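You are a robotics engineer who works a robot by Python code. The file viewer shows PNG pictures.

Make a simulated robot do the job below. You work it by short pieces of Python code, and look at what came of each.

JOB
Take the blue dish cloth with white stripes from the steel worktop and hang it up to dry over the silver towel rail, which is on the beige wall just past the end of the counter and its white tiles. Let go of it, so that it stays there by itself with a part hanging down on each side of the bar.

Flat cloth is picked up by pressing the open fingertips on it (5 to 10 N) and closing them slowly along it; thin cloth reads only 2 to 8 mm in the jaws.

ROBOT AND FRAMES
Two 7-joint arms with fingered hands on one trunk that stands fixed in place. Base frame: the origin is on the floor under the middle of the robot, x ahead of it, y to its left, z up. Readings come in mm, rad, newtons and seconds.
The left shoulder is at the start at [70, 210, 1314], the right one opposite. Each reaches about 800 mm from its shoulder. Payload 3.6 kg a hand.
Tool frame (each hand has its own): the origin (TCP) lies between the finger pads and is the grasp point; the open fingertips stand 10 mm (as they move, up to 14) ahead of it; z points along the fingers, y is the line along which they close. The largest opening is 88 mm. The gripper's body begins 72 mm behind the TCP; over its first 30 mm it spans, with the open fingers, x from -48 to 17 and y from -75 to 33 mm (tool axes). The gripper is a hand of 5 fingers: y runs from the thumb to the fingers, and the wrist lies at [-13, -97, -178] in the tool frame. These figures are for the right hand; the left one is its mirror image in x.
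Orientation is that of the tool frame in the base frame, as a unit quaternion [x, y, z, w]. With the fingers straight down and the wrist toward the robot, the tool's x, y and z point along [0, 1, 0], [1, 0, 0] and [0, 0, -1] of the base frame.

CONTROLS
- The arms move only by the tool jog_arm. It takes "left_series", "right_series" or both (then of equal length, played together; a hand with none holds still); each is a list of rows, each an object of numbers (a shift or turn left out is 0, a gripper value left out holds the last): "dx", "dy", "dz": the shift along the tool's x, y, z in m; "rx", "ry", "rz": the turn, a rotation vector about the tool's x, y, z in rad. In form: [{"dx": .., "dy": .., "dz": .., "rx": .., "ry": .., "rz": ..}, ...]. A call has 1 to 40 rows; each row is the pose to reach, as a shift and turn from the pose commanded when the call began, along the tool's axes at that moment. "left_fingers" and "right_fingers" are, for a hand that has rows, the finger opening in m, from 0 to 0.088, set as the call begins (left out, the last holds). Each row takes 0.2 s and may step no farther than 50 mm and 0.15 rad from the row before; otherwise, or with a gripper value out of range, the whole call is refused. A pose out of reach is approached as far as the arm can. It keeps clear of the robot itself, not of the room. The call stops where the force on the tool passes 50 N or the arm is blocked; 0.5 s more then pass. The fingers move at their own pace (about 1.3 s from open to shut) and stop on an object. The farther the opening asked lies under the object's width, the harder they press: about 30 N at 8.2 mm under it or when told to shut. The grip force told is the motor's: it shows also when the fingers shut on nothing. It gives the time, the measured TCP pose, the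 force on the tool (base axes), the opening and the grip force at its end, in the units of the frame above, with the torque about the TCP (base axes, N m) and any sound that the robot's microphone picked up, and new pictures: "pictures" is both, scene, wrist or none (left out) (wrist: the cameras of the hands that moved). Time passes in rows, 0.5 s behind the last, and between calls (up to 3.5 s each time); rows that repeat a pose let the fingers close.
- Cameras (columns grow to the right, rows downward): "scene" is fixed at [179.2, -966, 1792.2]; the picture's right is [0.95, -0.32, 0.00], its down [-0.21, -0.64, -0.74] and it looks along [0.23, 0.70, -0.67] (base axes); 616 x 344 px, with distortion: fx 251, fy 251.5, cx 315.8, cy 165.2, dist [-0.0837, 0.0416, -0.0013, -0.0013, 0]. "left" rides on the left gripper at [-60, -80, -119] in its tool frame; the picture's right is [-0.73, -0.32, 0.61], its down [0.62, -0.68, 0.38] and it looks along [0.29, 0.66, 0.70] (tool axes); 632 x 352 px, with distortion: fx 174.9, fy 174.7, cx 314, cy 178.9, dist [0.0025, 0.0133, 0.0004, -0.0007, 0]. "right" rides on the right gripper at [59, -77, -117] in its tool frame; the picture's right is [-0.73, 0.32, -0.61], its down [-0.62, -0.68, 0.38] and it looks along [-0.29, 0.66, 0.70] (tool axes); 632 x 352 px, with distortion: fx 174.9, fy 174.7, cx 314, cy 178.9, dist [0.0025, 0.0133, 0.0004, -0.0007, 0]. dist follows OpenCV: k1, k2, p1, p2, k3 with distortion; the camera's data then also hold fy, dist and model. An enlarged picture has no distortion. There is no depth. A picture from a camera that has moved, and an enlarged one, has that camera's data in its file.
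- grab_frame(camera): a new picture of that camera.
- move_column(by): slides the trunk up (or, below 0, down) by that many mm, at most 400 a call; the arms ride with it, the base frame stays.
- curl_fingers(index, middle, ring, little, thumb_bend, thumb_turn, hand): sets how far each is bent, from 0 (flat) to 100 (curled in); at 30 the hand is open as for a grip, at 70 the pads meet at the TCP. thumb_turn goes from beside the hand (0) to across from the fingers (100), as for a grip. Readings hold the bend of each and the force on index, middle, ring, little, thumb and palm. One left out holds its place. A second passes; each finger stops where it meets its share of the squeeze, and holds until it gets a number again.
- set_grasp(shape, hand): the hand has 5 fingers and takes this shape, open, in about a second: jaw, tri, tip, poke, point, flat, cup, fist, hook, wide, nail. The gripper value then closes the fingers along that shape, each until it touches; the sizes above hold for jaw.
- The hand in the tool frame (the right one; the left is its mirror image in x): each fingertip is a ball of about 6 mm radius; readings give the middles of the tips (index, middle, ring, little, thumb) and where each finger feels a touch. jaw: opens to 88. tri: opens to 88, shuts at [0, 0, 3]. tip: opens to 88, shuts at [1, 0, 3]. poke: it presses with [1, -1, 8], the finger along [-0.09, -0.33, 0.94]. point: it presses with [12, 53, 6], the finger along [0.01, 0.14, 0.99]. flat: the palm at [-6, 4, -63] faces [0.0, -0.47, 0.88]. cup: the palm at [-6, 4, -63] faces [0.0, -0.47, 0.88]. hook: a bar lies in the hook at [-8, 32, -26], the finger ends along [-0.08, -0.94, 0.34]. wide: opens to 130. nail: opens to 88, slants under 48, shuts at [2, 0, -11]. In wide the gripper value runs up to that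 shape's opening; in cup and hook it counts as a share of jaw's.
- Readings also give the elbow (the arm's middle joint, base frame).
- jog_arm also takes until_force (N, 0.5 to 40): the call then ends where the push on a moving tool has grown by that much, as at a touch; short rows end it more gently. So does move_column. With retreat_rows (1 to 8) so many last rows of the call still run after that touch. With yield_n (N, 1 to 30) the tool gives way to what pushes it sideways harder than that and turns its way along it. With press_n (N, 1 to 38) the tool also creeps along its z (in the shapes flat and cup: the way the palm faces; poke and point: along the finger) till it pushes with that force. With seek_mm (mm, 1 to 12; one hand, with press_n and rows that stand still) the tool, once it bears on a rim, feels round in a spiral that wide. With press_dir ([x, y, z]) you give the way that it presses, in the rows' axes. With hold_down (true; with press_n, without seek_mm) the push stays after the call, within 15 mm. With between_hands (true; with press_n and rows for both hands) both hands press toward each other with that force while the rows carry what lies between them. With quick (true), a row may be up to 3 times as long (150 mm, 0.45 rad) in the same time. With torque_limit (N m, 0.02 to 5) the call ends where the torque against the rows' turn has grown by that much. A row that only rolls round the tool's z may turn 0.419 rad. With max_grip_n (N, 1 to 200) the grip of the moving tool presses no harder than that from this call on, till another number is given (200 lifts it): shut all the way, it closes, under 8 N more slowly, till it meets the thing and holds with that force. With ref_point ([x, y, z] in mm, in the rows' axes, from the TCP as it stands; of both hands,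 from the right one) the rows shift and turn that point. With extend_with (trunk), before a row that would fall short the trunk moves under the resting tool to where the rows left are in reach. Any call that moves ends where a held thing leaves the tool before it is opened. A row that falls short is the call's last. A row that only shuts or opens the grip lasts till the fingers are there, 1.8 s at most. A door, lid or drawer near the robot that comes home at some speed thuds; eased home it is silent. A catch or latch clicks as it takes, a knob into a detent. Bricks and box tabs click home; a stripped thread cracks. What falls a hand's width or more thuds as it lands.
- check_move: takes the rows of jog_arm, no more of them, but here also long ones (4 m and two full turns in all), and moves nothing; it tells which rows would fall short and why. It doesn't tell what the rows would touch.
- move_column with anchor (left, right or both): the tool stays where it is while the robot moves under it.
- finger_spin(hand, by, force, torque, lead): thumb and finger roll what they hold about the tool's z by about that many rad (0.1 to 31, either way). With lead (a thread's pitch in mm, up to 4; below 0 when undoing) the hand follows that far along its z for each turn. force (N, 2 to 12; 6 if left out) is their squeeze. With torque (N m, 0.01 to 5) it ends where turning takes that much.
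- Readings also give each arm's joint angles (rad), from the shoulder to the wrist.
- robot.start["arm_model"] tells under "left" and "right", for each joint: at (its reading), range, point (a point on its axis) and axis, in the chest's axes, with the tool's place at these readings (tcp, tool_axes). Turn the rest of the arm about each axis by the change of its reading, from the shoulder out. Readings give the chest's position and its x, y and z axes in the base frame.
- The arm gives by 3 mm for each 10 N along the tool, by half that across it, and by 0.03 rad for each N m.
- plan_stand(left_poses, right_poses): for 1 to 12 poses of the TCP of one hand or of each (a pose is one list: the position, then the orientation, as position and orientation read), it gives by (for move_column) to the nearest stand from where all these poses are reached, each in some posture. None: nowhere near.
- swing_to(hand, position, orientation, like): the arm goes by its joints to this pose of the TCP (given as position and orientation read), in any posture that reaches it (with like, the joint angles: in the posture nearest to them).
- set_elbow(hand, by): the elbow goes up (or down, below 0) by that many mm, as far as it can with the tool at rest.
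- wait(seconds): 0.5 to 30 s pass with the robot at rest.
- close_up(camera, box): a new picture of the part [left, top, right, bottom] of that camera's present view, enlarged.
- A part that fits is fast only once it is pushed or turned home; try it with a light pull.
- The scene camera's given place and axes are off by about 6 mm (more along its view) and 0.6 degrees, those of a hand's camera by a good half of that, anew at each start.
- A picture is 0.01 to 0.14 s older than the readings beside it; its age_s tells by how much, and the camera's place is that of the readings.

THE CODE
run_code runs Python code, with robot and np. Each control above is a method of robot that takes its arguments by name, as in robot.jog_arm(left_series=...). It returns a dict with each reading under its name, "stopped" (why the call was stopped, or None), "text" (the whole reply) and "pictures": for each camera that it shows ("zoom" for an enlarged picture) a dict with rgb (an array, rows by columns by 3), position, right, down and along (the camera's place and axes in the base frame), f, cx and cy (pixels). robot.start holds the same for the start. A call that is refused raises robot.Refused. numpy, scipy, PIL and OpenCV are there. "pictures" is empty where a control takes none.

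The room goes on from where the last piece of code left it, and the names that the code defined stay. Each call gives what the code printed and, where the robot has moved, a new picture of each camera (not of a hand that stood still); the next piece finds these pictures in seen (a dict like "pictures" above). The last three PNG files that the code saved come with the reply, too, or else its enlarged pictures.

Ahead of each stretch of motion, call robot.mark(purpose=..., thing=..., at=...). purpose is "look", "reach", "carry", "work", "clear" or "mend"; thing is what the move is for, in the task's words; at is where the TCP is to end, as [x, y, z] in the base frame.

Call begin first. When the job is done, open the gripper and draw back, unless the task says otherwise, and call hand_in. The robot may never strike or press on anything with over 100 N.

Request:
begin()

```text
The code runs in /workdir/runs/start0.
t: 0.0
left_position: [452.0, -16.7, 1354.1]
left_orientation: [0.708, 0.707, 0.001, 0.0]
left_contact_force: [-0.4, 0.2, -0.7]
left_moment: [0.03, 0.01, -0.01]
left_gripper_width: 87.8
left_grasp_force: 0.1
left_shape: jaw
left_bend: [30.0, 30.0, 30.0, 30.0, 30.0, 97.0]
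left_finger forces: [0.1, 0.0, 0.1, 0.1, 0.0, 0.0]
left_fingertips: [[-5.2, 49.3, 1.8], [9.4, 50.5, 2.8], [23.1, 50.6, 0.1], [35.8, 47.8, -16.0], [0.4, -50.0, 1.4]]
left_joint angles: [2.388, 0.325, -1.752, 1.806, 1.7, -1.41, 1.457]
left_elbow: [277.0, 282.2, 1527.8]
right_position: [332.0, -456.9, 1451.2]
right_orientation: [0.707, 0.707, 0.001, -0.001]
right_contact_force: [-0.1, 0.5, -0.3]
right_moment: [-0.02, 0.01, 0.0]
right_gripper_width: 87.6
right_grasp_force: 0.1
right_shape: jaw
right_bend: [30.0, 30.0, 30.0, 30.0, 30.0, 97.0]
right_finger forces: [0.0, 0.1, 0.0, 0.1, 0.0, 0.0]
right_fingertips: [[5.3, 49.0, 2.6], [-8.8, 50.8, 2.4], [-23.6, 49.8, -0.2], [-35.7, 48.5, -15.3], [-0.2, -50.1, 1.1]]
right_joint angles: [0.648, 2.231, -0.113, 1.7, 2.22, -1.403, 0.033]
right_elbow: [-20.7, -457.6, 1478.9]
trunk travel left (down, up): [-850.0, 90.0]
chest position: [1.7, -1.5, 1313.8]
chest axes: [[1.0, 0.0, -0.0016], [0.0, 1.0, 0.0014], [0.0016, -0.0014, 1.0]]
at 0 s; pictures: scene, right, left
```

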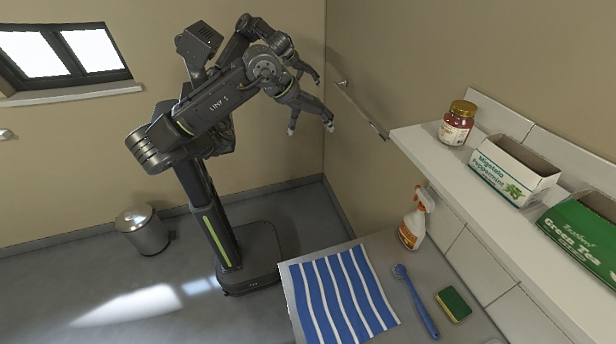

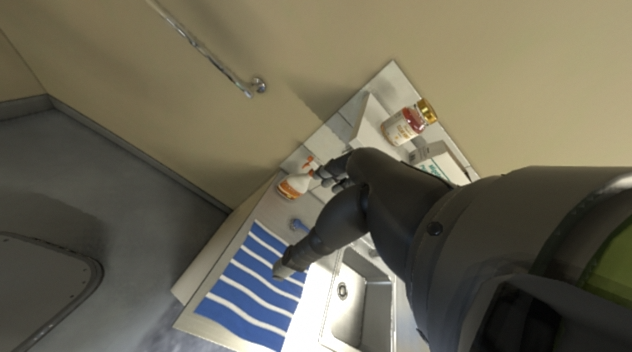

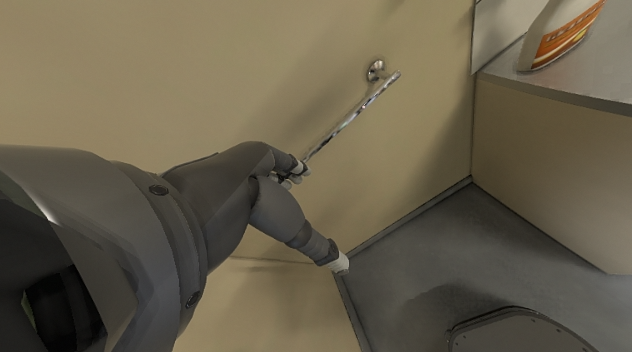

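```python
import numpy as np, cv2, json
from PIL import Image
S=robot.start
print(S.keys())
for k,v in S['pictures'].items():
    print(k,{a:(b if a!='rgb' else b.shape) for a,b in v.items()})
print(json.dumps(S['arm_model'],default=str))
for k,v in S['pictures'].items():
    Image.fromarray(v['rgb']).resize((v['rgb'].shape[1]*2,v['rgb'].shape[0]*2),Image.LANCZOS).save(f'{k}0.png')
```

```text
dict_keys(['stopped', 'text', 't', 'left_position', 'left_orientation', 'left_contact_force', 'left_moment', 'left_gripper_width', 'left_grasp_force', 'left_shape', 'left_bend', 'left_finger forces', 'left_fingertips', 'left_joint angles', 'left_elbow', 'right_position', 'right_orientation', 'right_contact_force', 'right_moment', 'right_gripper_width', 'right_grasp_force', 'right_shape', 'right_bend', 'right_finger forces', 'right_fingertips', 'right_joint angles', 'right_elbow', 'trunk travel left (down, up)', 'chest position', 'chest axes', 'pictures', 'arm_model'])
scene {'position': array([ 179.2, -966. , 1792.2]), 'right': array([ 0.949 , -0.3152,  0.    ]), 'down': array([-0.2127, -0.6403, -0.7381]), 'along': array([ 0.2327,  0.7005, -0.6747]), 'f': 251.0, 'cx': 315.8, 'cy': 165.2, 'fy': 251.5, 'dist': array([-0.0837,  0.0416, -0.0013, -0.0013,  0.    ]), 'model': 'radial', 'age_s': 0.102, 'rgb': (344, 616, 3)}
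right {'position': array([ 252.3, -398.9, 1567.4]), 'right': array([ 0.3224, -0.7266,  0.6067]), 'down': array([-0.683 , -0.6223, -0.3824]), 'along': array([ 0.6555, -0.2911, -0.6968]), 'f': 174.9, 'cx': 314.0, 'cy': 178.9, 'fy': 174.7, 'dist': array([ 0.0025,  0.0133,  0.0004, -0.0007,  0.    ]), 'model': 'radial', 'age_s': 0.085, 'rgb': (352, 632, 3)}
left {'position': array([ 371.1,  -77.7, 1473. ]), 'right': array([-0.3248, -0.7247, -0.6078]), 'down': array([-0.682 ,  0.6247, -0.3804]), 'along': array([ 0.6553,  0.291 , -0.6971]), 'f': 174.9, 'cx': 314.0, 'cy': 178.9, 'fy': 174.7, 'dist': array([ 0.0025,  0.0133,  0.0004, -0.0007,  0.    ]), 'model': 'radial', 'age_s': 0.099, 'rgb': (352, 632, 3)}
{"left": {"at": [2.38726, 0.32428, -1.75266, 1.80676, 1.69978, -1.4104, 1.45787], "range": [[-1.15192, 2.96706], [-0.40143, 2.56563], [-2.56563, 2.56563], [0.03491, 2.51327], [-2.86234, 2.86234], [-1.41372, 1.41372], [-3.00197, 3.00197]], "point": [[67.9, 144.2, 0.0], [67.9, 212.1, 0.0], [127.6, 241.6, 63.6], [276.8, 283.0, 215.1], [314.8, 194.3, 230.0], [351.4, 0.1, 218.4], [384.6, 0.0, 174.6]], "axis": [[0.0, -1.0, 0.0014], [-0.7298, 0.001, 0.6837], [-0.6481, -0.3196, -0.6913], [0.6783, 0.1704, -0.7147], [-0.185, 0.981, 0.0582], [-0.7924, -0.1139, -0.5993], [-0.6034, 0.0016, 0.7974]], "slides": [false, false, false, false, false, false, false], "tcp": [448.7, -12.9, 40.8], "tool_axes": [[0.0, 1.0, -0.002], [1.0, 0.0, 0.002], [0.002, -0.002, -1.0]]}, "right": {"at": [0.64769, 2.23053, -0.11275, 1.70013, 2.22023, -1.40394, 0.03403], "range": [[-1.15192, 2.96706], [-0.40143, 2.56563], [-2.56563, 2.56563], [0.03491, 2.51327], [-2.86234, 2.86234], [-1.41372, 1.41372], [-3.00197, 3.00197]], "point": [[67.9, -140.5, 0.5], [67.9, -208.4, 0.5], [33.8, -281.1, 45.6], [-21.1, -452.6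, 166.1], [53.9, -472.4, 225.3], [229.4, -465.7, 316.9], [262.6, -465.7, 273.0]], "axis": [[0.0, -1.0, 0.0014], [-0.7966, -0.0009, -0.6045], [-0.3706, -0.7894, 0.4894], [-0.385, 0.6101, 0.6925], [0.886, 0.0342, 0.4624], [0.027, -0.9994, 0.0222], [0.6036, -0.0014, -0.7973]], "slides": [false, false, false, false, false, false, false], "tcp": [326.7, -453.4, 139.3], "tool_axes": [[0.0, 1.0, -0.0017], [1.0, 0.0, 0.0023], [0.0023, -0.0017, -1.0]]}}
at 0 s; pictures: scene0.png, right0.png, left0.png
```

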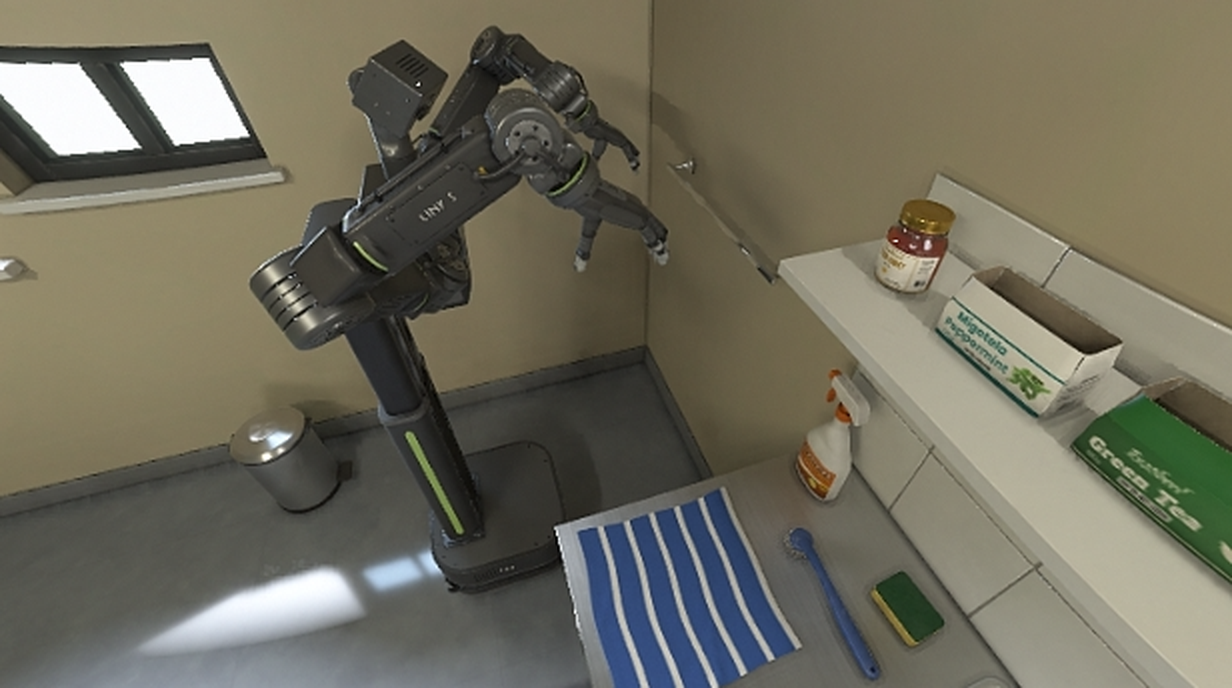

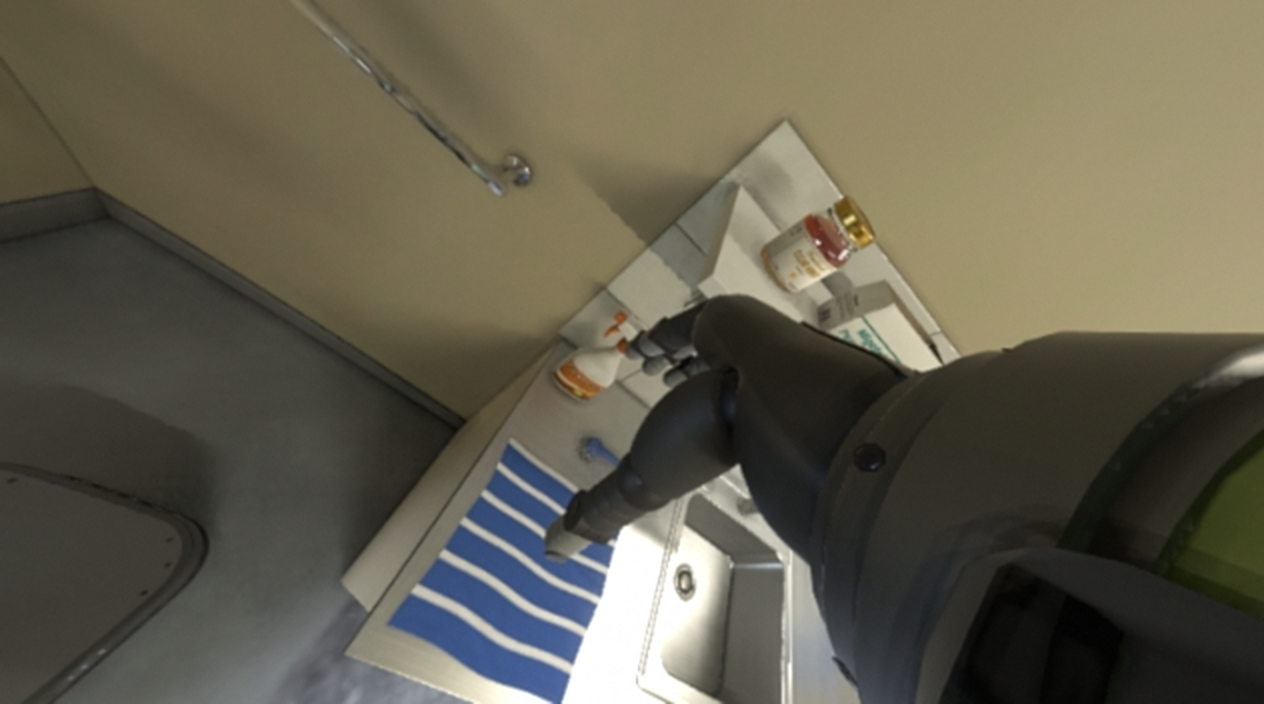

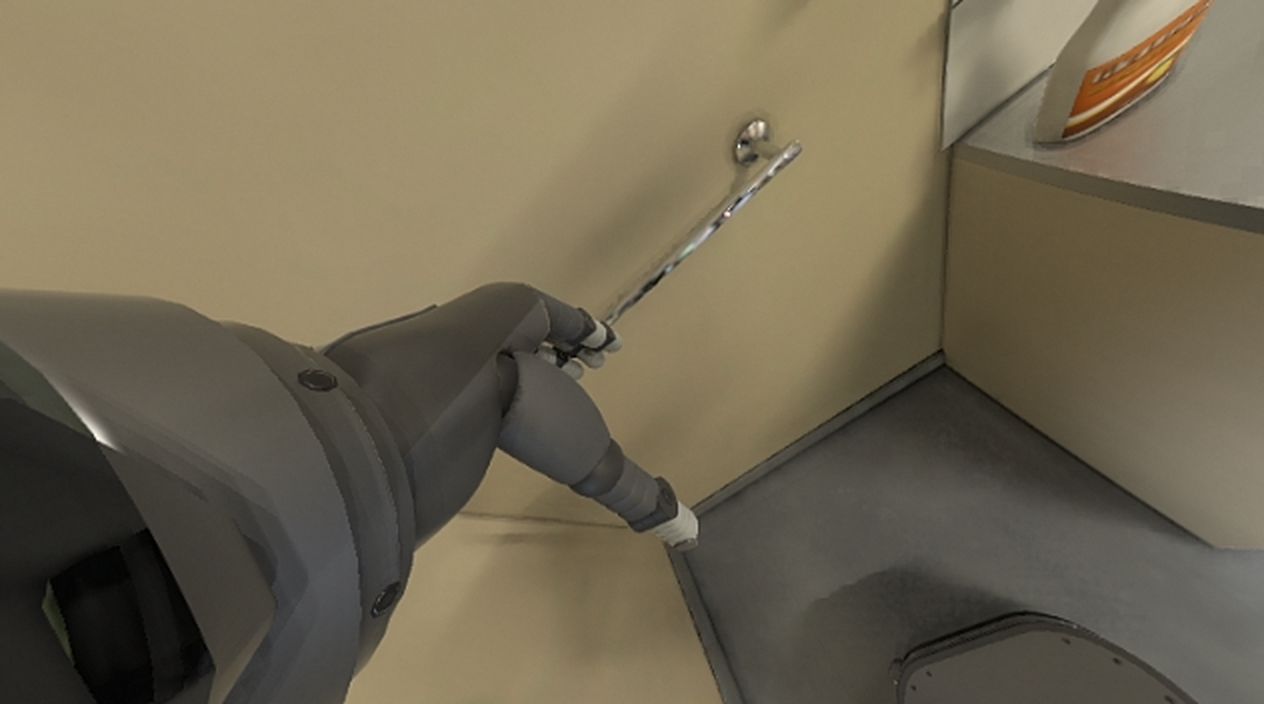

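```python
Z={}
def zoom(cam,box,name):
    r=robot.close_up(camera=cam,box=box)
    p=r['pictures']['zoom']; Z[name]=p
    Image.fromarray(p['rgb']).save(name+'.png')
    print(name,{a:(b if a!='rgb' else b.shape) for a,b in p.items()})
    return p
zoom('scene',[315,65,415,155],'s_rail')
zoom('right',[130,0,290,110],'r_rail')
zoom('left',[280,45,420,185],'l_rail')
```

```text
s_rail {'position': array([ 179.2, -966. , 1792.2]), 'right': array([ 0.949 , -0.3152,  0.    ]), 'down': array([-0.2127, -0.6403, -0.7381]), 'along': array([ 0.2327,  0.7005, -0.6747]), 'f': 944.1, 'cx': 118.1, 'cy': 384.7, 'age_s': 0.102, 'rgb': (346, 616, 3)}
r_rail {'position': array([ 252.3, -398.9, 1567.4]), 'right': array([ 0.3224, -0.7266,  0.6067]), 'down': array([-0.683 , -0.6223, -0.3824]), 'along': array([ 0.6555, -0.2911, -0.6968]), 'f': 564.0, 'cx': 643.4, 'cy': 568.5, 'age_s': 0.085, 'rgb': (351, 632, 3)}
l_rail {'position': array([ 371.1,  -77.7, 1473. ]), 'right': array([-0.3248, -0.7247, -0.6078]), 'down': array([-0.682 ,  0.6247, -0.3804]), 'along': array([ 0.6553,  0.291 , -0.6971]), 'f': 440.6, 'cx': 225.4, 'cy': 335.7, 'age_s': 0.099, 'rgb': (351, 632, 3)}
at 0 s; pictures: s_rail.png, r_rail.png, l_rail.png
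```

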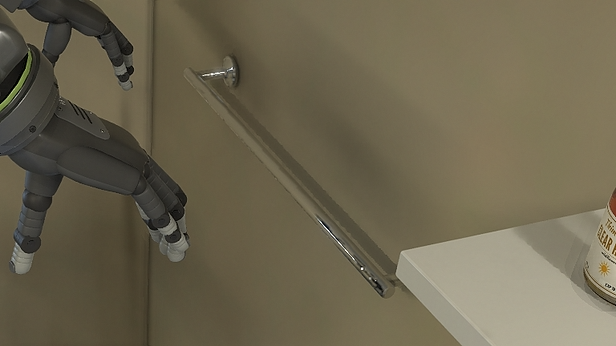

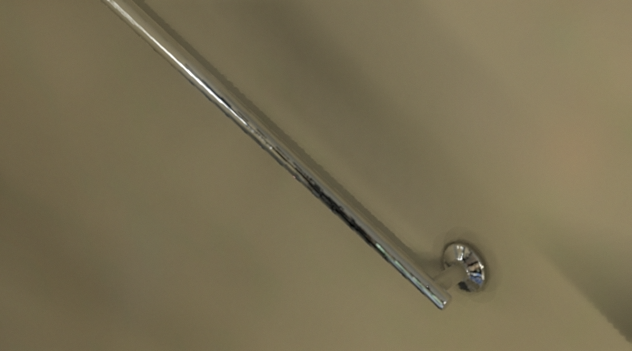

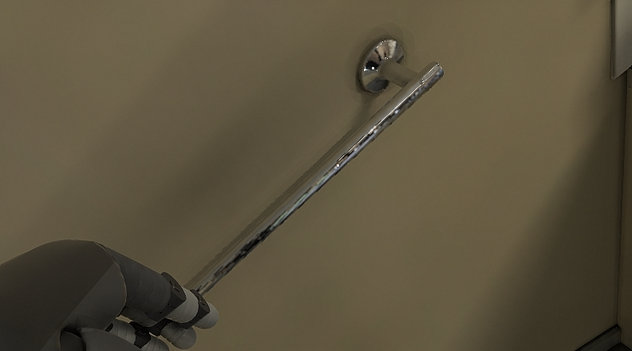

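```python
def ray(p,u,v):
    if 'dist' in p and p['dist'] is not None:
        K=np.array([[p['f'],0,p['cx']],[0,p.get('fy',p['f']),p['cy']],[0,0,1]])
        x,y=cv2.undistortPoints(np.array([[[u,v]]],float),K,np.array(p['dist'])).ravel()
    else:
        x=(u-p['cx'])/p['f']; y=(v-p['cy'])/p['f']
    d=x*np.array(p['right'])+y*np.array(p['down'])+np.array(p['along'])
    return np.array(p['position'],float),d/np.linalg.norm(d)
def tri(*obs):
    A=np.zeros((3,3));b=np.zeros(3);R=[]
    for p,u,v in obs:
        o,d=ray(p,u,v);M=np.eye(3)-np.outer(d,d);A+=M;b+=M@o;R.append((o,M))
    X=np.linalg.solve(A,b)
    return X.round(1),[round(float(np.linalg.norm(M@(X-o))),1) for o,M in R]
def plane(p,u,v,axis,val):
    o,d=ray(p,u,v);t=(val-o[axis])/d[axis];return (o+t*d).round(1)
def proj(p,X):
    X=np.atleast_2d(np.array(X,float))-np.array(p['position'])
    c=np.stack([X@p['right'],X@p['down'],X@p['along']],1)
    if 'dist' in p and p['dist'] is not None:
        K=np.array([[p['f'],0,p['cx']],[0,p.get('fy',p['f']),p['cy']],[0,0,1]])
        return cv2.projectPoints(c,np.zeros(3),np.zeros(3),K,np.array(p['dist']))[0].reshape(-1,2)
    return np.stack([c[:,0]/c[:,2]*p['f']+p['cx'],c[:,1]/c[:,2]*p['f']+p['cy']],1)
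print('rail near end',tri((Z['s_rail'],388,292),(Z['r_rail'],446,303),(Z['l_rail'],438,68)))
print('flange near',tri((Z['r_rail'],465,266),(Z['l_rail'],380,66)))
zoom('scene',[265,224,425,344],'s_cloth')
zoom('right',[165,205,325,352],'r_cloth')
zoom('scene',[310,200,530,344],'s_cloth2')
```

```text
rail near end (array([ 736. , -255.7, 1161.1]), [5.1, 1.4, 6.5])
flange near (array([ 805.8, -235.4, 1161. ]), [4.0, 4.0])
s_cloth {'position': array([ 179.2, -966. , 1792.2]), 'right': array([ 0.949 , -0.3152,  0.    ]), 'down': array([-0.2127, -0.6403, -0.7381]), 'along': array([ 0.2327,  0.7005, -0.6747]), 'f': 681.5, 'cx': 223.9, 'cy': -160.5, 'age_s': 0.102, 'rgb': (346, 616, 3)}
r_cloth {'position': array([ 252.3, -398.9, 1567.4]), 'right': array([ 0.3224, -0.7266,  0.6067]), 'down': array([-0.683 , -0.6223, -0.3824]), 'along': array([ 0.6555, -0.2911, -0.6968]), 'f': 423.8, 'cx': 481.2, 'cy': -62.6, 'age_s': 0.085, 'rgb': (351, 632, 3)}
s_cloth2 {'position': array([ 179.2, -966. , 1792.2]), 'right': array([ 0.949 , -0.3152,  0.    ]), 'down': array([-0.2127, -0.6403, -0.7381]), 'along': array([ 0.2327,  0.7005, -0.6747]), 'f': 572.6, 'cx': 58.1, 'cy': -79.5, 'age_s': 0.102, 'rgb': (346, 616, 3)}
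at 0 s; pictures: s_cloth.png, r_cloth.png, s_cloth2.png
```

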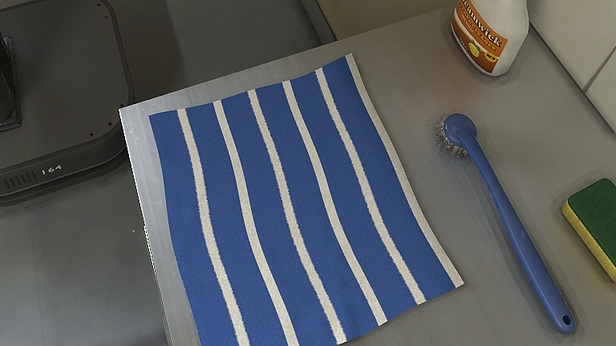

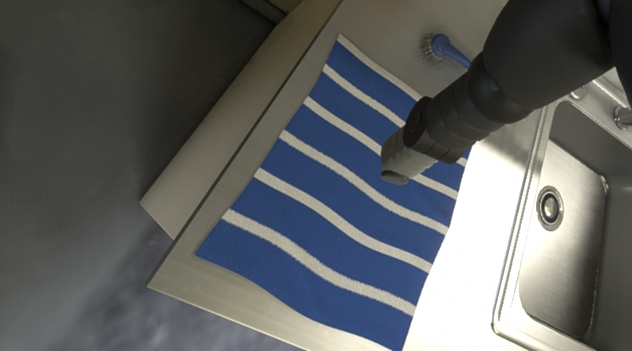

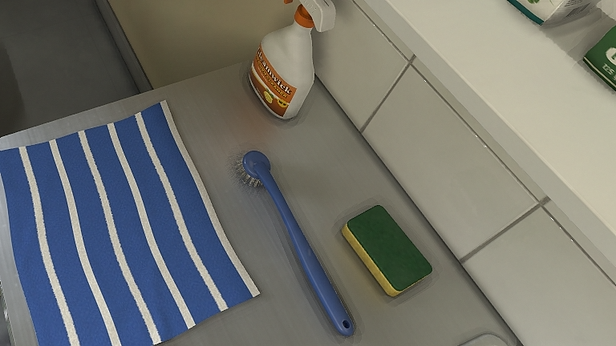

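```python
sc,rc=Z['s_cloth'],Z['r_cloth']
P0=S['pictures']
print('counter corner',tri((sc,120,109),(rc,148,287)))
print('cloth corner near-left',tri((sc,149,115),(rc,195,254)))
print('cloth corner far-left',tri((sc,352,53),(rc,340,34)))
for a,b in [((181,110),(227,213)),((217,102),(258,172)),((251,91),(282,134)),((286,82),(306,100)),((318,69),(325,68))]:
    print(tri((sc,*a),(rc,*b)))
for a,b in [((341,342),(447,231)),((382,322),(457,196)),((421,301),(466,162))]:
    print('other edge',tri((sc,*a),(rc,*b)))
print('rail far end', [plane(Z['s_rail'],187,71,2,z) for z in (1155,1161,1167)], plane(Z['s_rail'],187,71,0,736))
print('flange far', plane(Z['s_rail'],231,71,2,1161))
print('shelf corner',tri((Z['s_rail'],401,251),(P0['right'],370,92)))
print('tile corner top',tri((P0['scene'],469,87),(P0['right'],393,59.5)))
print('counter wall corner',tri((P0['left'],476,74),(P0['right'],281,169)))
print('room corner',tri((P0['scene'],323,180),(P0['right'],52,107),(P0['left'],340,277)))
```

```text
counter corner (array([ 181. , -504.8,  893. ]), [1.8, 1.8])
cloth corner near-left (array([ 217.8, -527. ,  895.5]), [0.5, 0.5])
cloth corner far-left (array([ 520.4, -529.2,  894.2]), [0.2, 0.2])
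(array([ 261.5, -532.8,  893. ]), [0.0, 0.0])
(array([ 311.4, -537.7,  893.5]), [0.1, 0.1])
(array([ 361.2, -537.4,  893.5]), [0.1, 0.1])
(array([ 412.6, -540.3,  893.3]), [0.1, 0.1])
(array([ 462.8, -537.8,  896.6]), [0.2, 0.2])
other edge (array([ 355.1, -838.2,  898.1]), [0.7, 0.7])
other edge (array([ 405.2, -835.9,  897.4]), [0.1, 0.1])
other edge (array([ 456.9, -832. ,  896.5]), [0.7, 0.7])
rail far end [array([ 732.1,  354.9, 1155. ]), array([ 726.9,  342.5, 1161. ]), array([ 721.7,  330. , 1167. ])] [ 736.   364.2 1150.5]
flange far [ 791.9  320.9 1161. ]
shelf corner (array([ 560.9, -479.2, 1441.9]), [40.3, 40.3])
tile corner top (array([ 793.7, -483. , 1495.1]), [2.0, 2.0])
counter wall corner (array([ 809.3, -503.2,  878. ]), [3.1, 3.1])
room corner (array([763.9, 699.7, -19. ]), [42.8, 17.3, 59.6])
at 0 s; pictures: none, as the robot has not moved
```

```python
zoom('left',[345,50,425,95],'l_m')
zoom('right',[215,65,290,107],'r_m')
zoom('scene',[320,70,380,104],'s_m')
```

```text
l_m {'position': array([ 371.1,  -77.7, 1473. ]), 'right': array([-0.3248, -0.7247, -0.6078]), 'down': array([-0.682 ,  0.6247, -0.3804]), 'along': array([ 0.6553,  0.291 , -0.6971]), 'f': 1367.3, 'cx': -236.8, 'cy': 1004.5, 'age_s': 0.099, 'rgb': (351, 632, 3)}
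r_m {'position': array([ 252.3, -398.9, 1567.4]), 'right': array([ 0.3224, -0.7266,  0.6067]), 'down': array([-0.683 , -0.6223, -0.3824]), 'along': array([ 0.6555, -0.2911, -0.6968]), 'f': 1462.1, 'cx': 827.2, 'cy': 950.3, 'age_s': 0.085, 'rgb': (351, 632, 3)}
s_m {'position': array([ 179.2, -966. , 1792.2]), 'right': array([ 0.949 , -0.3152,  0.    ]), 'down': array([-0.2127, -0.6403, -0.7381]), 'along': array([ 0.2327,  0.7005, -0.6747]), 'f': 2474.8, 'cx': -35.2, 'cy': 951.1, 'age_s': 0.102, 'rgb': (346, 616, 3)}
at 0 s; pictures: l_m.png, r_m.png, s_m.png
```

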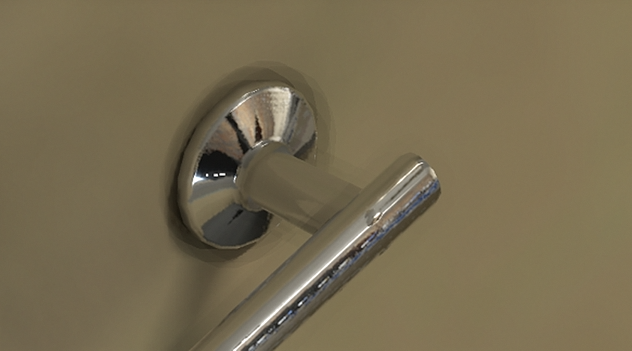

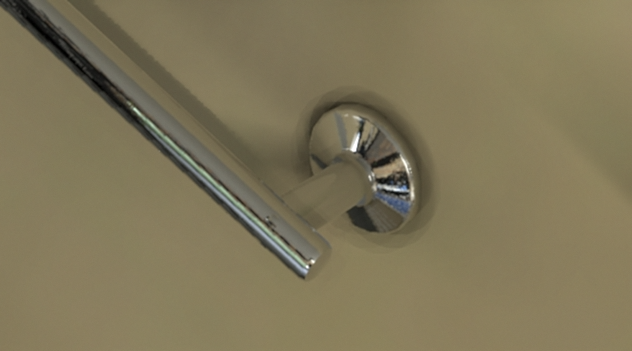

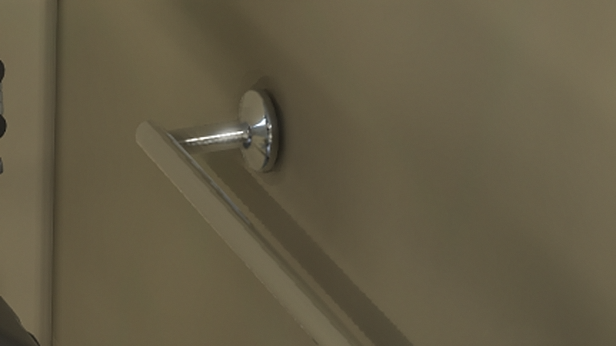

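```python
zoom('scene',[365,80,495,155],'s_sh')
zoom('right',[270,50,450,200],'r_sh')
zoom('left',[420,0,632,120],'l_sh')
```

```text
s_sh {'position': array([ 179.2, -966. , 1792.2]), 'right': array([ 0.949 , -0.3152,  0.    ]), 'down': array([-0.2127, -0.6403, -0.7381]), 'along': array([ 0.2327,  0.7005, -0.6747]), 'f': 1114.7, 'cx': -216.3, 'cy': 391.6, 'age_s': 0.102, 'rgb': (346, 616, 3)}
r_sh {'position': array([ 252.3, -398.9, 1567.4]), 'right': array([ 0.3224, -0.7266,  0.6067]), 'down': array([-0.683 , -0.6223, -0.3824]), 'along': array([ 0.6555, -0.2911, -0.6968]), 'f': 410.6, 'cx': 208.7, 'cy': 301.4, 'age_s': 0.085, 'rgb': (351, 632, 3)}
l_sh {'position': array([ 371.1,  -77.7, 1473. ]), 'right': array([-0.3248, -0.7247, -0.6078]), 'down': array([-0.682 ,  0.6247, -0.3804]), 'along': array([ 0.6553,  0.291 , -0.6971]), 'f': 506.4, 'cx': -249.8, 'cy': 505.6, 'age_s': 0.099, 'rgb': (351, 632, 3)}
at 0 s; pictures: s_sh.png, r_sh.png, l_sh.png
```

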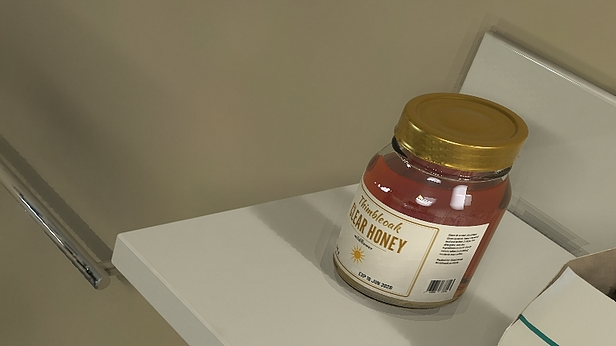

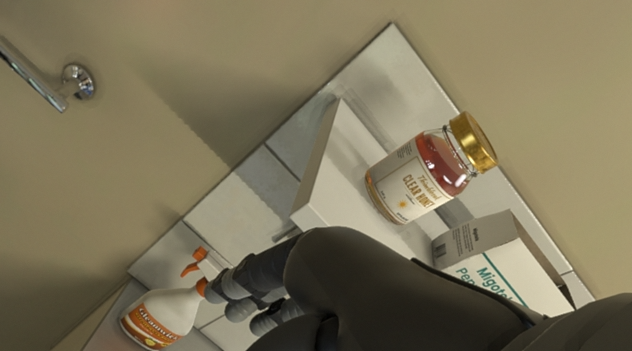

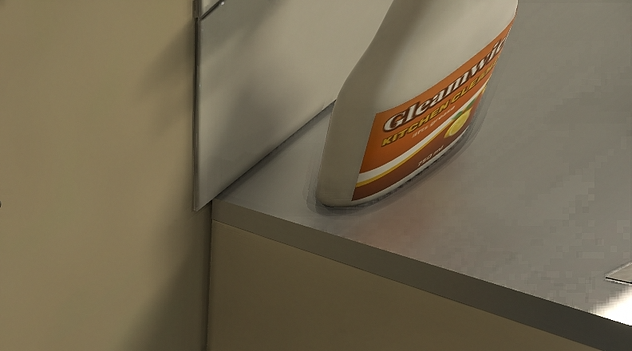

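```python
print('flange',tri((Z['l_m'],247,166),(Z['r_m'],364,167)))
print('rail end',tri((Z['l_m'],425,172),(Z['r_m'],317,263),(Z['s_sh'],102,281)))
print('rail end 2',tri((Z['l_m'],425,172),(Z['r_m'],317,263)), tri((Z['s_sh'],102,281),(Z['r_m'],317,263)), tri((Z['s_sh'],102,281),(Z['l_m'],425,172)))
print('shelf corner',tri((Z['s_sh'],117,235),(Z['r_sh'],309,203)))
print('tile top',tri((Z['s_sh'],487,31),(Z['r_sh'],392,22)))
print('tile bottom',tri((Z['l_sh'],196,210),(Z['r_sh'],127,270)))
print('far flange',[plane(Z['s_m'],261,130,0,x) for x in (795,800,805)])
print('far end',[plane(Z['s_m'],148,133,0,x) for x in (730,735,740)])
# rail diameter
print('dia',47/1367.3*np.dot(np.array([736,-230,1161])-Z['l_m']['position'],Z['l_m']['along']))
# rail points via left camera plane + right camera
for name,pts in (('l_rail',[(330,167),(203,283)]),('r_rail',[(300,170),(120,0)])):
    for u,v in pts: print(name,plane(Z[name],u,v,2,1161))
```

```text
flange (array([ 803.7, -236. , 1161.9]), [3.9, 3.9])
rail end (array([ 735.1, -256.1, 1162.2]), [6.3, 1.7, 4.7])
rail end 2 (array([ 738.7, -256.1, 1162.3]), [3.9, 3.9]) (array([ 731.3, -257.6, 1161.5]), [1.5, 1.5]) (array([ 735.3, -255.7, 1163. ]), [5.5, 5.5])
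shelf corner (array([ 542.9, -503.7, 1416.2]), [3.1, 3.1])
tile top (array([ 794.2, -481.6, 1495.4]), [1.0, 1.0])
tile bottom (array([ 806.9, -484. ,  893.7]), [3.5, 3.5])
far flange [array([ 795. ,  326.9, 1157.3]), array([ 800. ,  337.4, 1152.1]), array([ 805. ,  347.9, 1146.9])]
far end [array([ 730. ,  345.6, 1156.6]), array([ 735. ,  357.5, 1150.9]), array([ 740. ,  369.4, 1145.1])]
dia 14.17235346302933
l_rail [ 747.5 -131.6 1161. ]
l_rail [ 749.8   49.5 1161. ]
r_rail [ 733.1  -97.2 1161. ]
r_rail [ 737.9   70.8 1161. ]
at 0 s; pictures: none, as the robot has not moved
```

```python
from scipy.spatial.transform import Rotation as Rot, Slerp
from scipy.optimize import least_squares
AM=S['arm_model']
def fk(hand,q,chest=None,CA=None):
    m=AM[hand]; R=np.eye(3); t=np.zeros(3); pts=[]
    for i in range(7):
        p=np.array(m['point'][i]); a=np.array(m['axis'][i]); a/=np.linalg.norm(a)
        pts.append(R@p+t)
        Ri=Rot.from_rotvec(a*(q[i]-m['at'][i])).as_matrix()
        t=t+R@(p-Ri@p); R=R@Ri
    tcp=R@np.array(m['tcp'])+t
    T=R@np.array(m['tool_axes']).T
    chest=np.array(S['chest position']) if chest is None else np.array(chest)
    CA=np.array(S['chest axes']).T if CA is None else CA
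    return CA@tcp+chest, CA@T, np.array(pts)@CA.T+chest
print(fk('right',S['right_joint angles'])[0],fk('left',S['left_joint angles'])[0])
R0=np.array([[0,1,0],[1,0,0],[0,0,-1]],float).T
def ori(yaw=0,tilt=0,roll=0):
    # tilt: fingers from straight down toward 'forward'; yaw about base z
    return Rot.from_euler('z',yaw,degrees=True)*Rot.from_euler('y',-tilt,degrees=True)*Rot.from_matrix(R0)*Rot.from_euler('z',roll,degrees=True)
def ik(hand,pos,R,q0,dz=0):
    rng=np.array(AM[hand]['range']); ch=np.array(S['chest position'])+[0,0,dz]
    def f(q):
        p,T,_=fk(hand,q,ch)
        return np.r_[(p-pos),300*Rot.from_matrix(T@R.as_matrix().T).as_rotvec(),0.5*(q-q0)]
    r=least_squares(f,np.clip(q0,rng[:,0]+1e-3,rng[:,1]-1e-3),bounds=(rng[:,0],rng[:,1]))
    return r.x,np.linalg.norm(r.fun[:6]),fk(hand,r.x,ch)[2]
q0=np.array(S['right_joint angles'])
np.set_printoptions(precision=2,suppress=True,linewidth=160)
for name,pos,R in [('pick +y edge',[368,-590,902],ori(-90)),('pick -x edge',[275,-680,902],ori(0)),('pick +x edge',[455,-680,902],ori(0)),
                   ('above',[775,-50,1470],ori(0,55)),('above75',[780,-50,1470],ori(0,75)),('low',[775,-50,1260],ori(0,55)),('front',[690,-50,1120],ori(0,45))]:
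    q,e,pts=ik('right',np.array(pos),R,q0)
    print(name,q,round(e,1),'elbow',pts[3].round(),'wrist',pts[5].round())
    print('   ',robot.plan_stand(right_poses=[list(pos)+list(R.as_quat())])['text'])
```

```text
[ 328.66896634 -455.26178612 1452.15044377] [ 450.57676986  -14.46104648 1354.59665953]
pick +y edge [ 0.06  1.31 -0.56  1.56  0.61 -1.27  1.98] 0.0 elbow [ 100. -502. 1222.] wrist [ 356. -493. 1080.]
    by: 0.0
pick -x edge [-0.29  1.59 -0.87  1.05  0.44  0.59  1.21] 0.0 elbow [  83. -517. 1294.] wrist [ 178. -693. 1080.]
    by: -200.0
pick +x edge [ 0.75  0.97 -0.54  0.19  1.85 -0.89 -1.27] 7.1 elbow [ 216. -454. 1195.] wrist [ 354. -685. 1082.]
    by: -200.0
above [-1.15  2.57  1.44  1.48  0.37 -0.79  1.47] 89.8 elbow [ 321. -353. 1422.] wrist [ 519. -144. 1471.]
    by: 0.0
above75 [-1.15  2.57  1.3   1.51 -0.15 -0.84  1.9 ] 90.0 elbow [ 322. -353. 1418.] wrist [ 526. -144. 1425.]
    by: 0.0
low [-1.15  2.57  0.87  1.62  2.86  0.81 -0.81] 116.0 elbow [ 323. -358. 1406.] wrist [ 523. -179. 1289.]
    by: 0.0
front [-1.15  2.57  0.65  1.86  2.86  0.94 -0.67] 120.5 elbow [ 323. -362. 1401.] wrist [ 461. -187. 1211.]
    by: 0.0
at 0 s; pictures: scene
```

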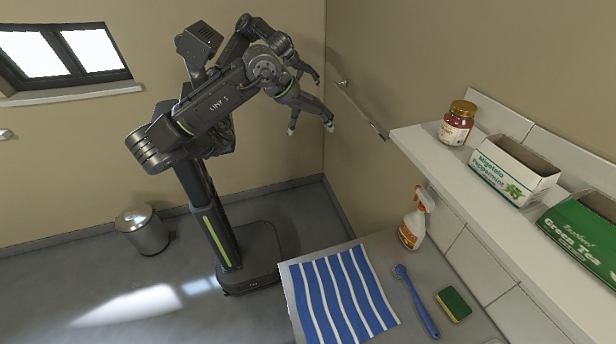

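```python
def pose(r,hand): return np.array(r[hand+'_position'],float),Rot.from_quat(r[hand+'_orientation'])
def rows(p0,R0_,poses):
    out=[]
    for p,R in poses:
        d=R0_.inv().apply(np.array(p,float)-p0)/1000; rv=(R0_.inv()*R).as_rotvec()
        out.append(dict(dx=float(d[0]),dy=float(d[1]),dz=float(d[2]),rx=float(rv[0]),ry=float(rv[1]),rz=float(rv[2])))
    return out
cur=S
p,R=pose(cur,'right')
way=[([366,-590,1050],ori(-90)),([366,-590,902],ori(-90)),([366,-620,1000],ori(-90)),([380,-600,1250],ori(-80,20)),([480,-350,1420],ori(-35,45)),([650,-120,1470],ori(0,60)),([775,-50,1470],ori(0,60)),([775,-50,1260],ori(0,60)),([690,-50,1200],ori(0,50)),([680,-50,1120],ori(0,45))]
print(robot.check_move(right_series=rows(p,R,way))['text'])
pl,Rl=pose(cur,'left')
for tgt,Rt in [([480,330,1330],ori(0,0)),([520,330,1330],ori(-20,30)),([560,330,1300],ori(-30,45))]:
    print(robot.check_move(left_series=rows(pl,Rl,[(tgt,Rt)]))['text'])
```

```text
right hand would fall short: row 7, 8, 9, 10 (row 7: joint 1, 2 at its end (1 is at the shoulder); short by 104.0 mm and 0.0 rad; another posture of the arm reaches the last pose; with extend_with the robot looks for a place from which the rows are in reach)
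right fingertips at the last pose, as now bent (base frame): [[714.0, -45.0, 1153.0], [715.0, -59.0, 1153.0], [713.0, -73.0, 1155.0], [700.0, -86.0, 1165.0], [643.0, -50.0, 1084.0]]
every row is in reach
left fingertips at the last pose, as now bent (base frame): [[528.0, 326.0, 1327.0], [529.0, 340.0, 1326.0], [529.0, 354.0, 1329.0], [527.0, 367.0, 1345.0], [429.0, 331.0, 1328.0]]
every row is in reach
left fingertips at the last pose, as now bent (base frame): [[558.0, 312.0, 1352.0], [564.0, 325.0, 1352.0], [568.0, 338.0, 1354.0], [563.0, 354.0, 1367.0], [479.0, 346.0, 1303.0]]
every row is in reach
left fingertips at the last pose, as now bent (base frame): [[588.0, 309.0, 1332.0], [596.0, 321.0, 1332.0], [601.0, 334.0, 1334.0], [597.0, 351.0, 1344.0], [529.0, 349.0, 1263.0]]
at 0 s; pictures: scene
```

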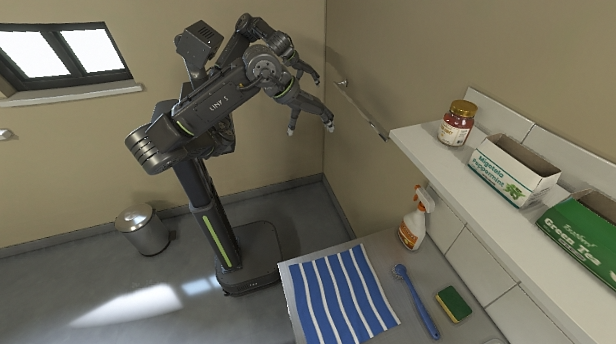

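```python
rs=np.random.RandomState(0)
def all_ik(hand,pos,R,n=40,dz=0):
    rng=np.array(AM[hand]['range']); out=[]
    for i in range(n):
        q0=rs.uniform(rng[:,0],rng[:,1])
        q,e,pts=ik(hand,np.array(pos,float),R,q0,dz)
        if e<5:
            marg=np.min(np.minimum(q-rng[:,0],rng[:,1]-q))
            out.append((marg,q,pts))
    out.sort(key=lambda x:-x[0]); return out
for name,pos,R in [('pick',[366,-590,902],ori(-90)),('above',[775,-50,1470],ori(0,60)),('above y15',[775,-50,1470],ori(10,70)),('low',[775,-50,1260],ori(0,60)),('front',[680,-50,1120],ori(0,45))]:
    print(name)
    for m,q,pts in all_ik('right',pos,R,30)[:7]: print('  ',round(m,2),q,pts[3].round())
```

```text
pick
   0.34 [ 1.15 -0.06  1.89  1.57 -1.05 -0.62 -0.12] [ 348. -219. 1181.]
   0.34 [ 1.15 -0.06  1.89  1.57 -1.05 -0.62 -0.12] [ 348. -219. 1181.]
   0.3 [1.47 0.11 2.26 1.57 2.13 0.28 2.57] [ 369. -267. 1265.]
   0.3 [ 0.78 -0.1   1.45  1.57 -0.9  -0.95  0.19] [ 288. -208. 1097.]
   0.3 [ 0.85 -0.1   1.53  1.57 -0.93 -0.89  0.14] [ 301. -207. 1110.]
   0.3 [ 1.14  1.41 -1.87  1.57  0.77 -1.12  2.19] [ 135. -508. 1274.]
   0.27 [1.49 0.13 2.29 1.57 2.16 0.25 2.5 ] [ 368. -273. 1272.]
above
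   0.6 [ 1.91  0.23 -1.62  1.04  0.28 -0.81  1.43] [ 358. -252. 1413.]
   0.56 [ 1.68  0.19 -1.15  1.04  0.08 -0.86  1.11] [ 373. -242. 1358.]
   0.26 [ 1.38 -0.14 -0.31  1.04 -0.31 -0.8   0.48] [ 372. -158. 1284.]
   0.23 [ 1.37 -0.17 -0.25  1.04 -0.34 -0.79  0.43] [ 370. -150. 1282.]
   0.13 [ 1.36 -0.28 -0.07  1.04 -0.42 -0.75  0.29] [ 364. -125. 1279.]
   0.09 [ 1.35 -0.31 -0.    1.04  2.7   0.74 -2.9 ] [ 361. -116. 1280.]
   0.02 [ 1.36 -0.38  0.12  1.04 -0.49 -0.7   0.14] [ 356. -100. 1282.]
above y15
   0.72 [ 1.92  0.32 -1.78  1.12 -0.08 -0.63  1.88] [ 353. -280. 1412.]
   0.72 [ 1.95  0.32 -1.83  1.12 -0.08 -0.63  1.93] [ 352. -279. 1418.]
   0.69 [ 1.59  0.28 -1.13  1.12 -0.13 -0.6   1.29] [ 371. -271. 1331.]
   0.58 [ 1.43  0.18 -0.79  1.12 -0.14 -0.57  0.94] [ 375. -244. 1292.]
   0.51 [ 1.37  0.11 -0.62  1.12 -0.13 -0.56  0.75] [ 375. -225. 1275.]
   0.37 [ 2.13  0.23 -2.2   1.12 -0.04 -0.65  2.26] [ 337. -258. 1460.]
   0.32 [ 1.28 -0.08 -0.27  1.12 -0.11 -0.53  0.32] [ 370. -176. 1252.]
low
   0.61 [ 1.16  0.21 -1.    1.2  -0.48 -0.79  1.33] [ 356. -250. 1206.]
   0.6 [ 1.15  0.2  -0.98  1.2  -0.49 -0.79  1.31] [ 355. -248. 1203.]
   0.56 [ 1.08  0.15 -0.85  1.2  -0.53 -0.75  1.21] [ 350. -236. 1188.]
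   0.54 [ 1.33  0.28 -1.32  1.2  -0.37 -0.87  1.56] [ 365. -268. 1249.]
   0.52 [ 1.05  0.12 -0.77  1.2  -0.56 -0.72  1.15] [ 346. -227. 1179.]
   0.51 [ 1.42  0.3  -1.47  1.2  -0.32 -0.9   1.67] [ 368. -272. 1270.]
   0.47 [ 1.57  0.29 -1.74  1.2  -0.21 -0.94  1.86] [ 372. -271. 1310.]
front
   0.47 [ 0.69  0.21 -0.76  1.58 -0.45 -0.94  0.98] [ 280. -253. 1093.]
   0.45 [ 0.73  0.24 -0.82  1.58 -0.43 -0.97  1.04] [ 287. -263. 1102.]
   0.35 [ 0.93  0.38 -1.13  1.58 -0.34 -1.06  1.31] [ 314. -298. 1149.]
   0.35 [ 0.52 -0.05 -0.42  1.58 -0.51 -0.79  0.6 ] [ 245. -182. 1062.]
   0.35 [ 0.95  0.38 -1.15  1.58 -0.33 -1.07  1.33] [ 316. -300. 1152.]
   0.34 [ 0.97  0.39 -1.18  1.58 -0.33 -1.07  1.35] [ 318. -302. 1157.]
   0.31 [ 1.05  0.42 -1.3   1.58 -0.29 -1.1   1.45] [ 327. -309. 1176.]
at 0 s; pictures: none, as the robot has not moved
```

```python
tail=[([775,-50,1470],ori(0,65)),([775,-50,1260],ori(0,60)),([690,-50,1200],ori(0,50)),([680,-50,1120],ori(0,45))]
head=[([366,-590,1050],ori(-90)),([366,-590,902],ori(-90))]
V={'a':[([366,-620,1000],ori(-85,10)),([400,-600,1180],ori(-65,40)),([520,-380,1250],ori(-30,55)),([620,-150,1400],ori(0,65)),([680,-70,1470],ori(0,65))],
   'b':[([366,-600,1000],ori(-85,10)),([420,-520,1130],ori(-60,35)),([540,-300,1220],ori(-25,55)),([620,-100,1400],ori(0,65)),([680,-60,1470],ori(0,65))],
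   'c':[([366,-620,1000],ori(-90,15)),([380,-620,1200],ori(-70,55)),([520,-380,1300],ori(-30,65)),([620,-150,1420],ori(0,65)),([680,-70,1470],ori(0,65))]}
for k,v in V.items():
    r=robot.check_move(right_series=rows(p,R,head+v+tail)); print(k,r['text'].split('\n')[0])
print(r.keys())
```

```text
a right hand would fall short: row 5, 6, 7, 8, 9, 10, 11 (row 5: joint 2, 4 at its end (1 is at the shoulder); short by 249.0 mm and 0.646 rad; another posture of the arm reaches the last pose; with extend_with the robot looks for a place from which the rows are in reach)
b right hand would fall short: row 4, 5, 6, 7, 8, 9, 10, 11 (row 4: joint 4 at its end (1 is at the shoulder); short by 108.0 mm and 0.419 rad; another posture of the arm reaches the last pose; with extend_with the robot looks for a place from which the rows are in reach)
c right hand would fall short: row 4, 5, 6, 7, 8, 9, 10, 11 (row 4: joint 2, 4 at its end (1 is at the shoulder); short by 64.0 mm and 0.262 rad; another posture of the arm reaches the last pose; with extend_with the robot looks for a place from which the rows are in reach)
dict_keys(['stopped', 'text', 'right hand would fall short', 'right fingertips at the last pose, as now bent (base frame)', 'pictures'])
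at 0 s; pictures: scene
```

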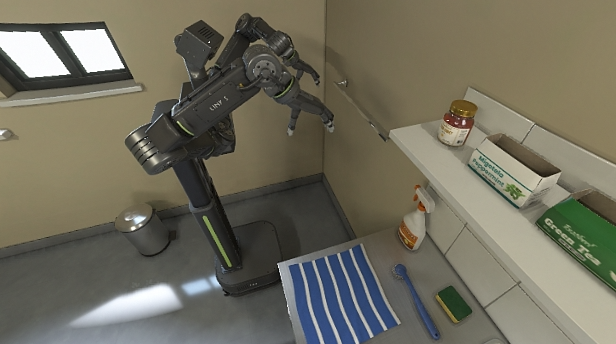

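```python
def wrist(pos,R): return np.array(pos)+R.apply([-13,-97,-178])
sh=np.array([70,-210,1314])
for q4 in (0.5,1,1.5,2,2.3,2.51):
    q=np.array(S['right_joint angles']);q[3]=q4
    print(q4,np.linalg.norm(fk('right',q)[2][5]-sh).round())
for k,v in V.items():
    print(k,[np.linalg.norm(wrist(*w)-sh).round() for w in head+v+tail])
def dense(p0,R0_,way,step=25,ang=0.1):
    out=[];pp,RR=np.array(p0,float),R0_
    for p1,R1 in way:
        p1=np.array(p1,float);n=int(max(1,np.ceil(np.linalg.norm(p1-pp)/step),np.ceil((RR.inv()*R1).magnitude()/ang)))
        sl=Slerp([0,1],Rot.concatenate([RR,R1]))
        out+=[(pp+(p1-pp)*t,sl(t)) for t in np.arange(1,n+1)/n]; pp,RR=p1,R1
    return out
def sim(hand,q,poses,every=3):
    q=np.array(q,float)
    for i,(pp,RR) in enumerate(poses):
        q,e,pts=ik(hand,pp,RR,q)
        if i%every==0 or i==len(poses)-1: print(i,pp.round(),q,round(e),pts[3].round())
    return q
sim('right',S['right_joint angles'],dense(p,R,head+V['b']+tail),4)
```

```text
0.5 594.0
1 553.0
1.5 477.0
2 372.0
2.3 298.0
2.51 241.0
a [np.float64(409.0), np.float64(464.0), np.float64(424.0), np.float64(333.0), np.float64(284.0), np.float64(358.0), np.float64(450.0), np.float64(543.0), np.float64(526.0), np.float64(452.0), np.float64(461.0)]
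b [np.float64(409.0), np.float64(464.0), np.float64(411.0), np.float64(309.0), np.float64(291.0), np.float64(368.0), np.float64(453.0), np.float64(543.0), np.float64(526.0), np.float64(452.0), np.float64(461.0)]
c [np.float64(409.0), np.float64(464.0), np.float64(426.0), np.float64(334.0), np.float64(281.0), np.float64(363.0), np.float64(450.0), np.float64(543.0), np.float64(526.0), np.float64(452.0), np.float64(461.0)]
0 [ 334. -464. 1429.] [ 1.28  2.43 -0.81  2.22  2.02 -0.46  0.12] 0 [-133. -427. 1396.]
4 [ 341. -494. 1340.] [ 1.14  2.44 -0.94  2.37  1.18 -0.52  1.07] 0 [-124. -425. 1421.]
8 [ 349. -523. 1251.] [ 1.11  2.23 -1.08  2.39  0.85 -0.93  1.5 ] 0 [ -76. -467. 1401.]
12 [ 357. -553. 1161.] [ 1.    1.99 -1.16  2.24  0.78 -1.23  1.76] 0 [  -8. -501. 1377.]
16 [ 364. -583. 1072.] [ 0.93  1.72 -1.22  1.94  0.86 -1.41  1.9 ] 0 [  60. -517. 1333.]
20 [ 366. -590.  976.] [ 0.63  1.55 -1.14  1.73  0.81 -1.29  2.03] 0 [  98. -516. 1295.]
24 [ 366. -592.  926.] [ 0.58  1.46 -1.19  1.64  0.68 -1.23  2.11] 0 [ 112. -512. 1268.]
28 [ 374. -589. 1019.] [ 0.63  1.6  -1.14  1.91  0.54 -1.41  2.08] 0 [  89. -517. 1308.]
32 [ 405. -543. 1093.] [-0.43  2.   -0.25  2.16  0.44 -1.41  2.4 ] 0 [ 146. -492. 1413.]
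36 [ 442. -480. 1146.] [-0.61  2.5  -0.23  2.31  0.41 -1.41  2.81] 0 [ 231. -399. 1497.]
40 [ 485. -400. 1179.] [-0.58  2.57 -0.1   2.34  0.32 -1.41  2.74] 22 [ 233. -379. 1513.]
44 [ 529. -320. 1212.] [-0.6   2.57  0.1   2.32  0.2  -1.41  2.6 ] 35 [ 240. -375. 1511.]
48 [ 560. -250. 1265.] [-0.62  2.57  0.32  2.28  0.17 -1.41  2.46] 26 [ 244. -369. 1512.]
52 [ 587. -183. 1325.] [-0.69  2.57  0.59  2.21  0.17 -1.41  2.29] 8 [ 257. -363. 1504.]
56 [ 613. -117. 1385.] [-0.81  2.57  0.88  2.06  0.14 -1.32  2.09] 0 [ 278. -358. 1486.]
60 [ 656.  -76. 1442.] [-1.15  2.57  1.41  1.8   0.13 -1.2   1.66] 3 [ 321. -353. 1421.]
64 [ 728.  -55. 1470.] [-1.15  2.57  1.42  1.6   0.13 -0.93  1.64] 54 [ 321. -353. 1421.]
68 [ 775.  -50. 1423.] [-1.15  2.57  1.28  1.54  0.06 -0.83  1.79] 84 [ 322. -354. 1417.]
72 [ 775.  -50. 1330.] [-1.15  2.57  1.1   1.62 -0.02 -0.87  1.99] 92 [ 323. -355. 1412.]
76 [ 758.  -50. 1248.] [-1.15  2.57  0.96  1.7  -0.05 -0.92  2.11] 100 [ 323. -357. 1409.]
80 [ 690.  -50. 1200.] [-1.15  2.57  0.92  1.87  0.06 -1.04  2.09] 76 [ 323. -358. 1408.]
84 [ 680.  -50. 1120.] [-1.15  2.57  0.79  1.91  0.04 -0.99  2.2 ] 103 [ 323. -360. 1404.]
at 0 s; pictures: none, as the robot has not moved
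```

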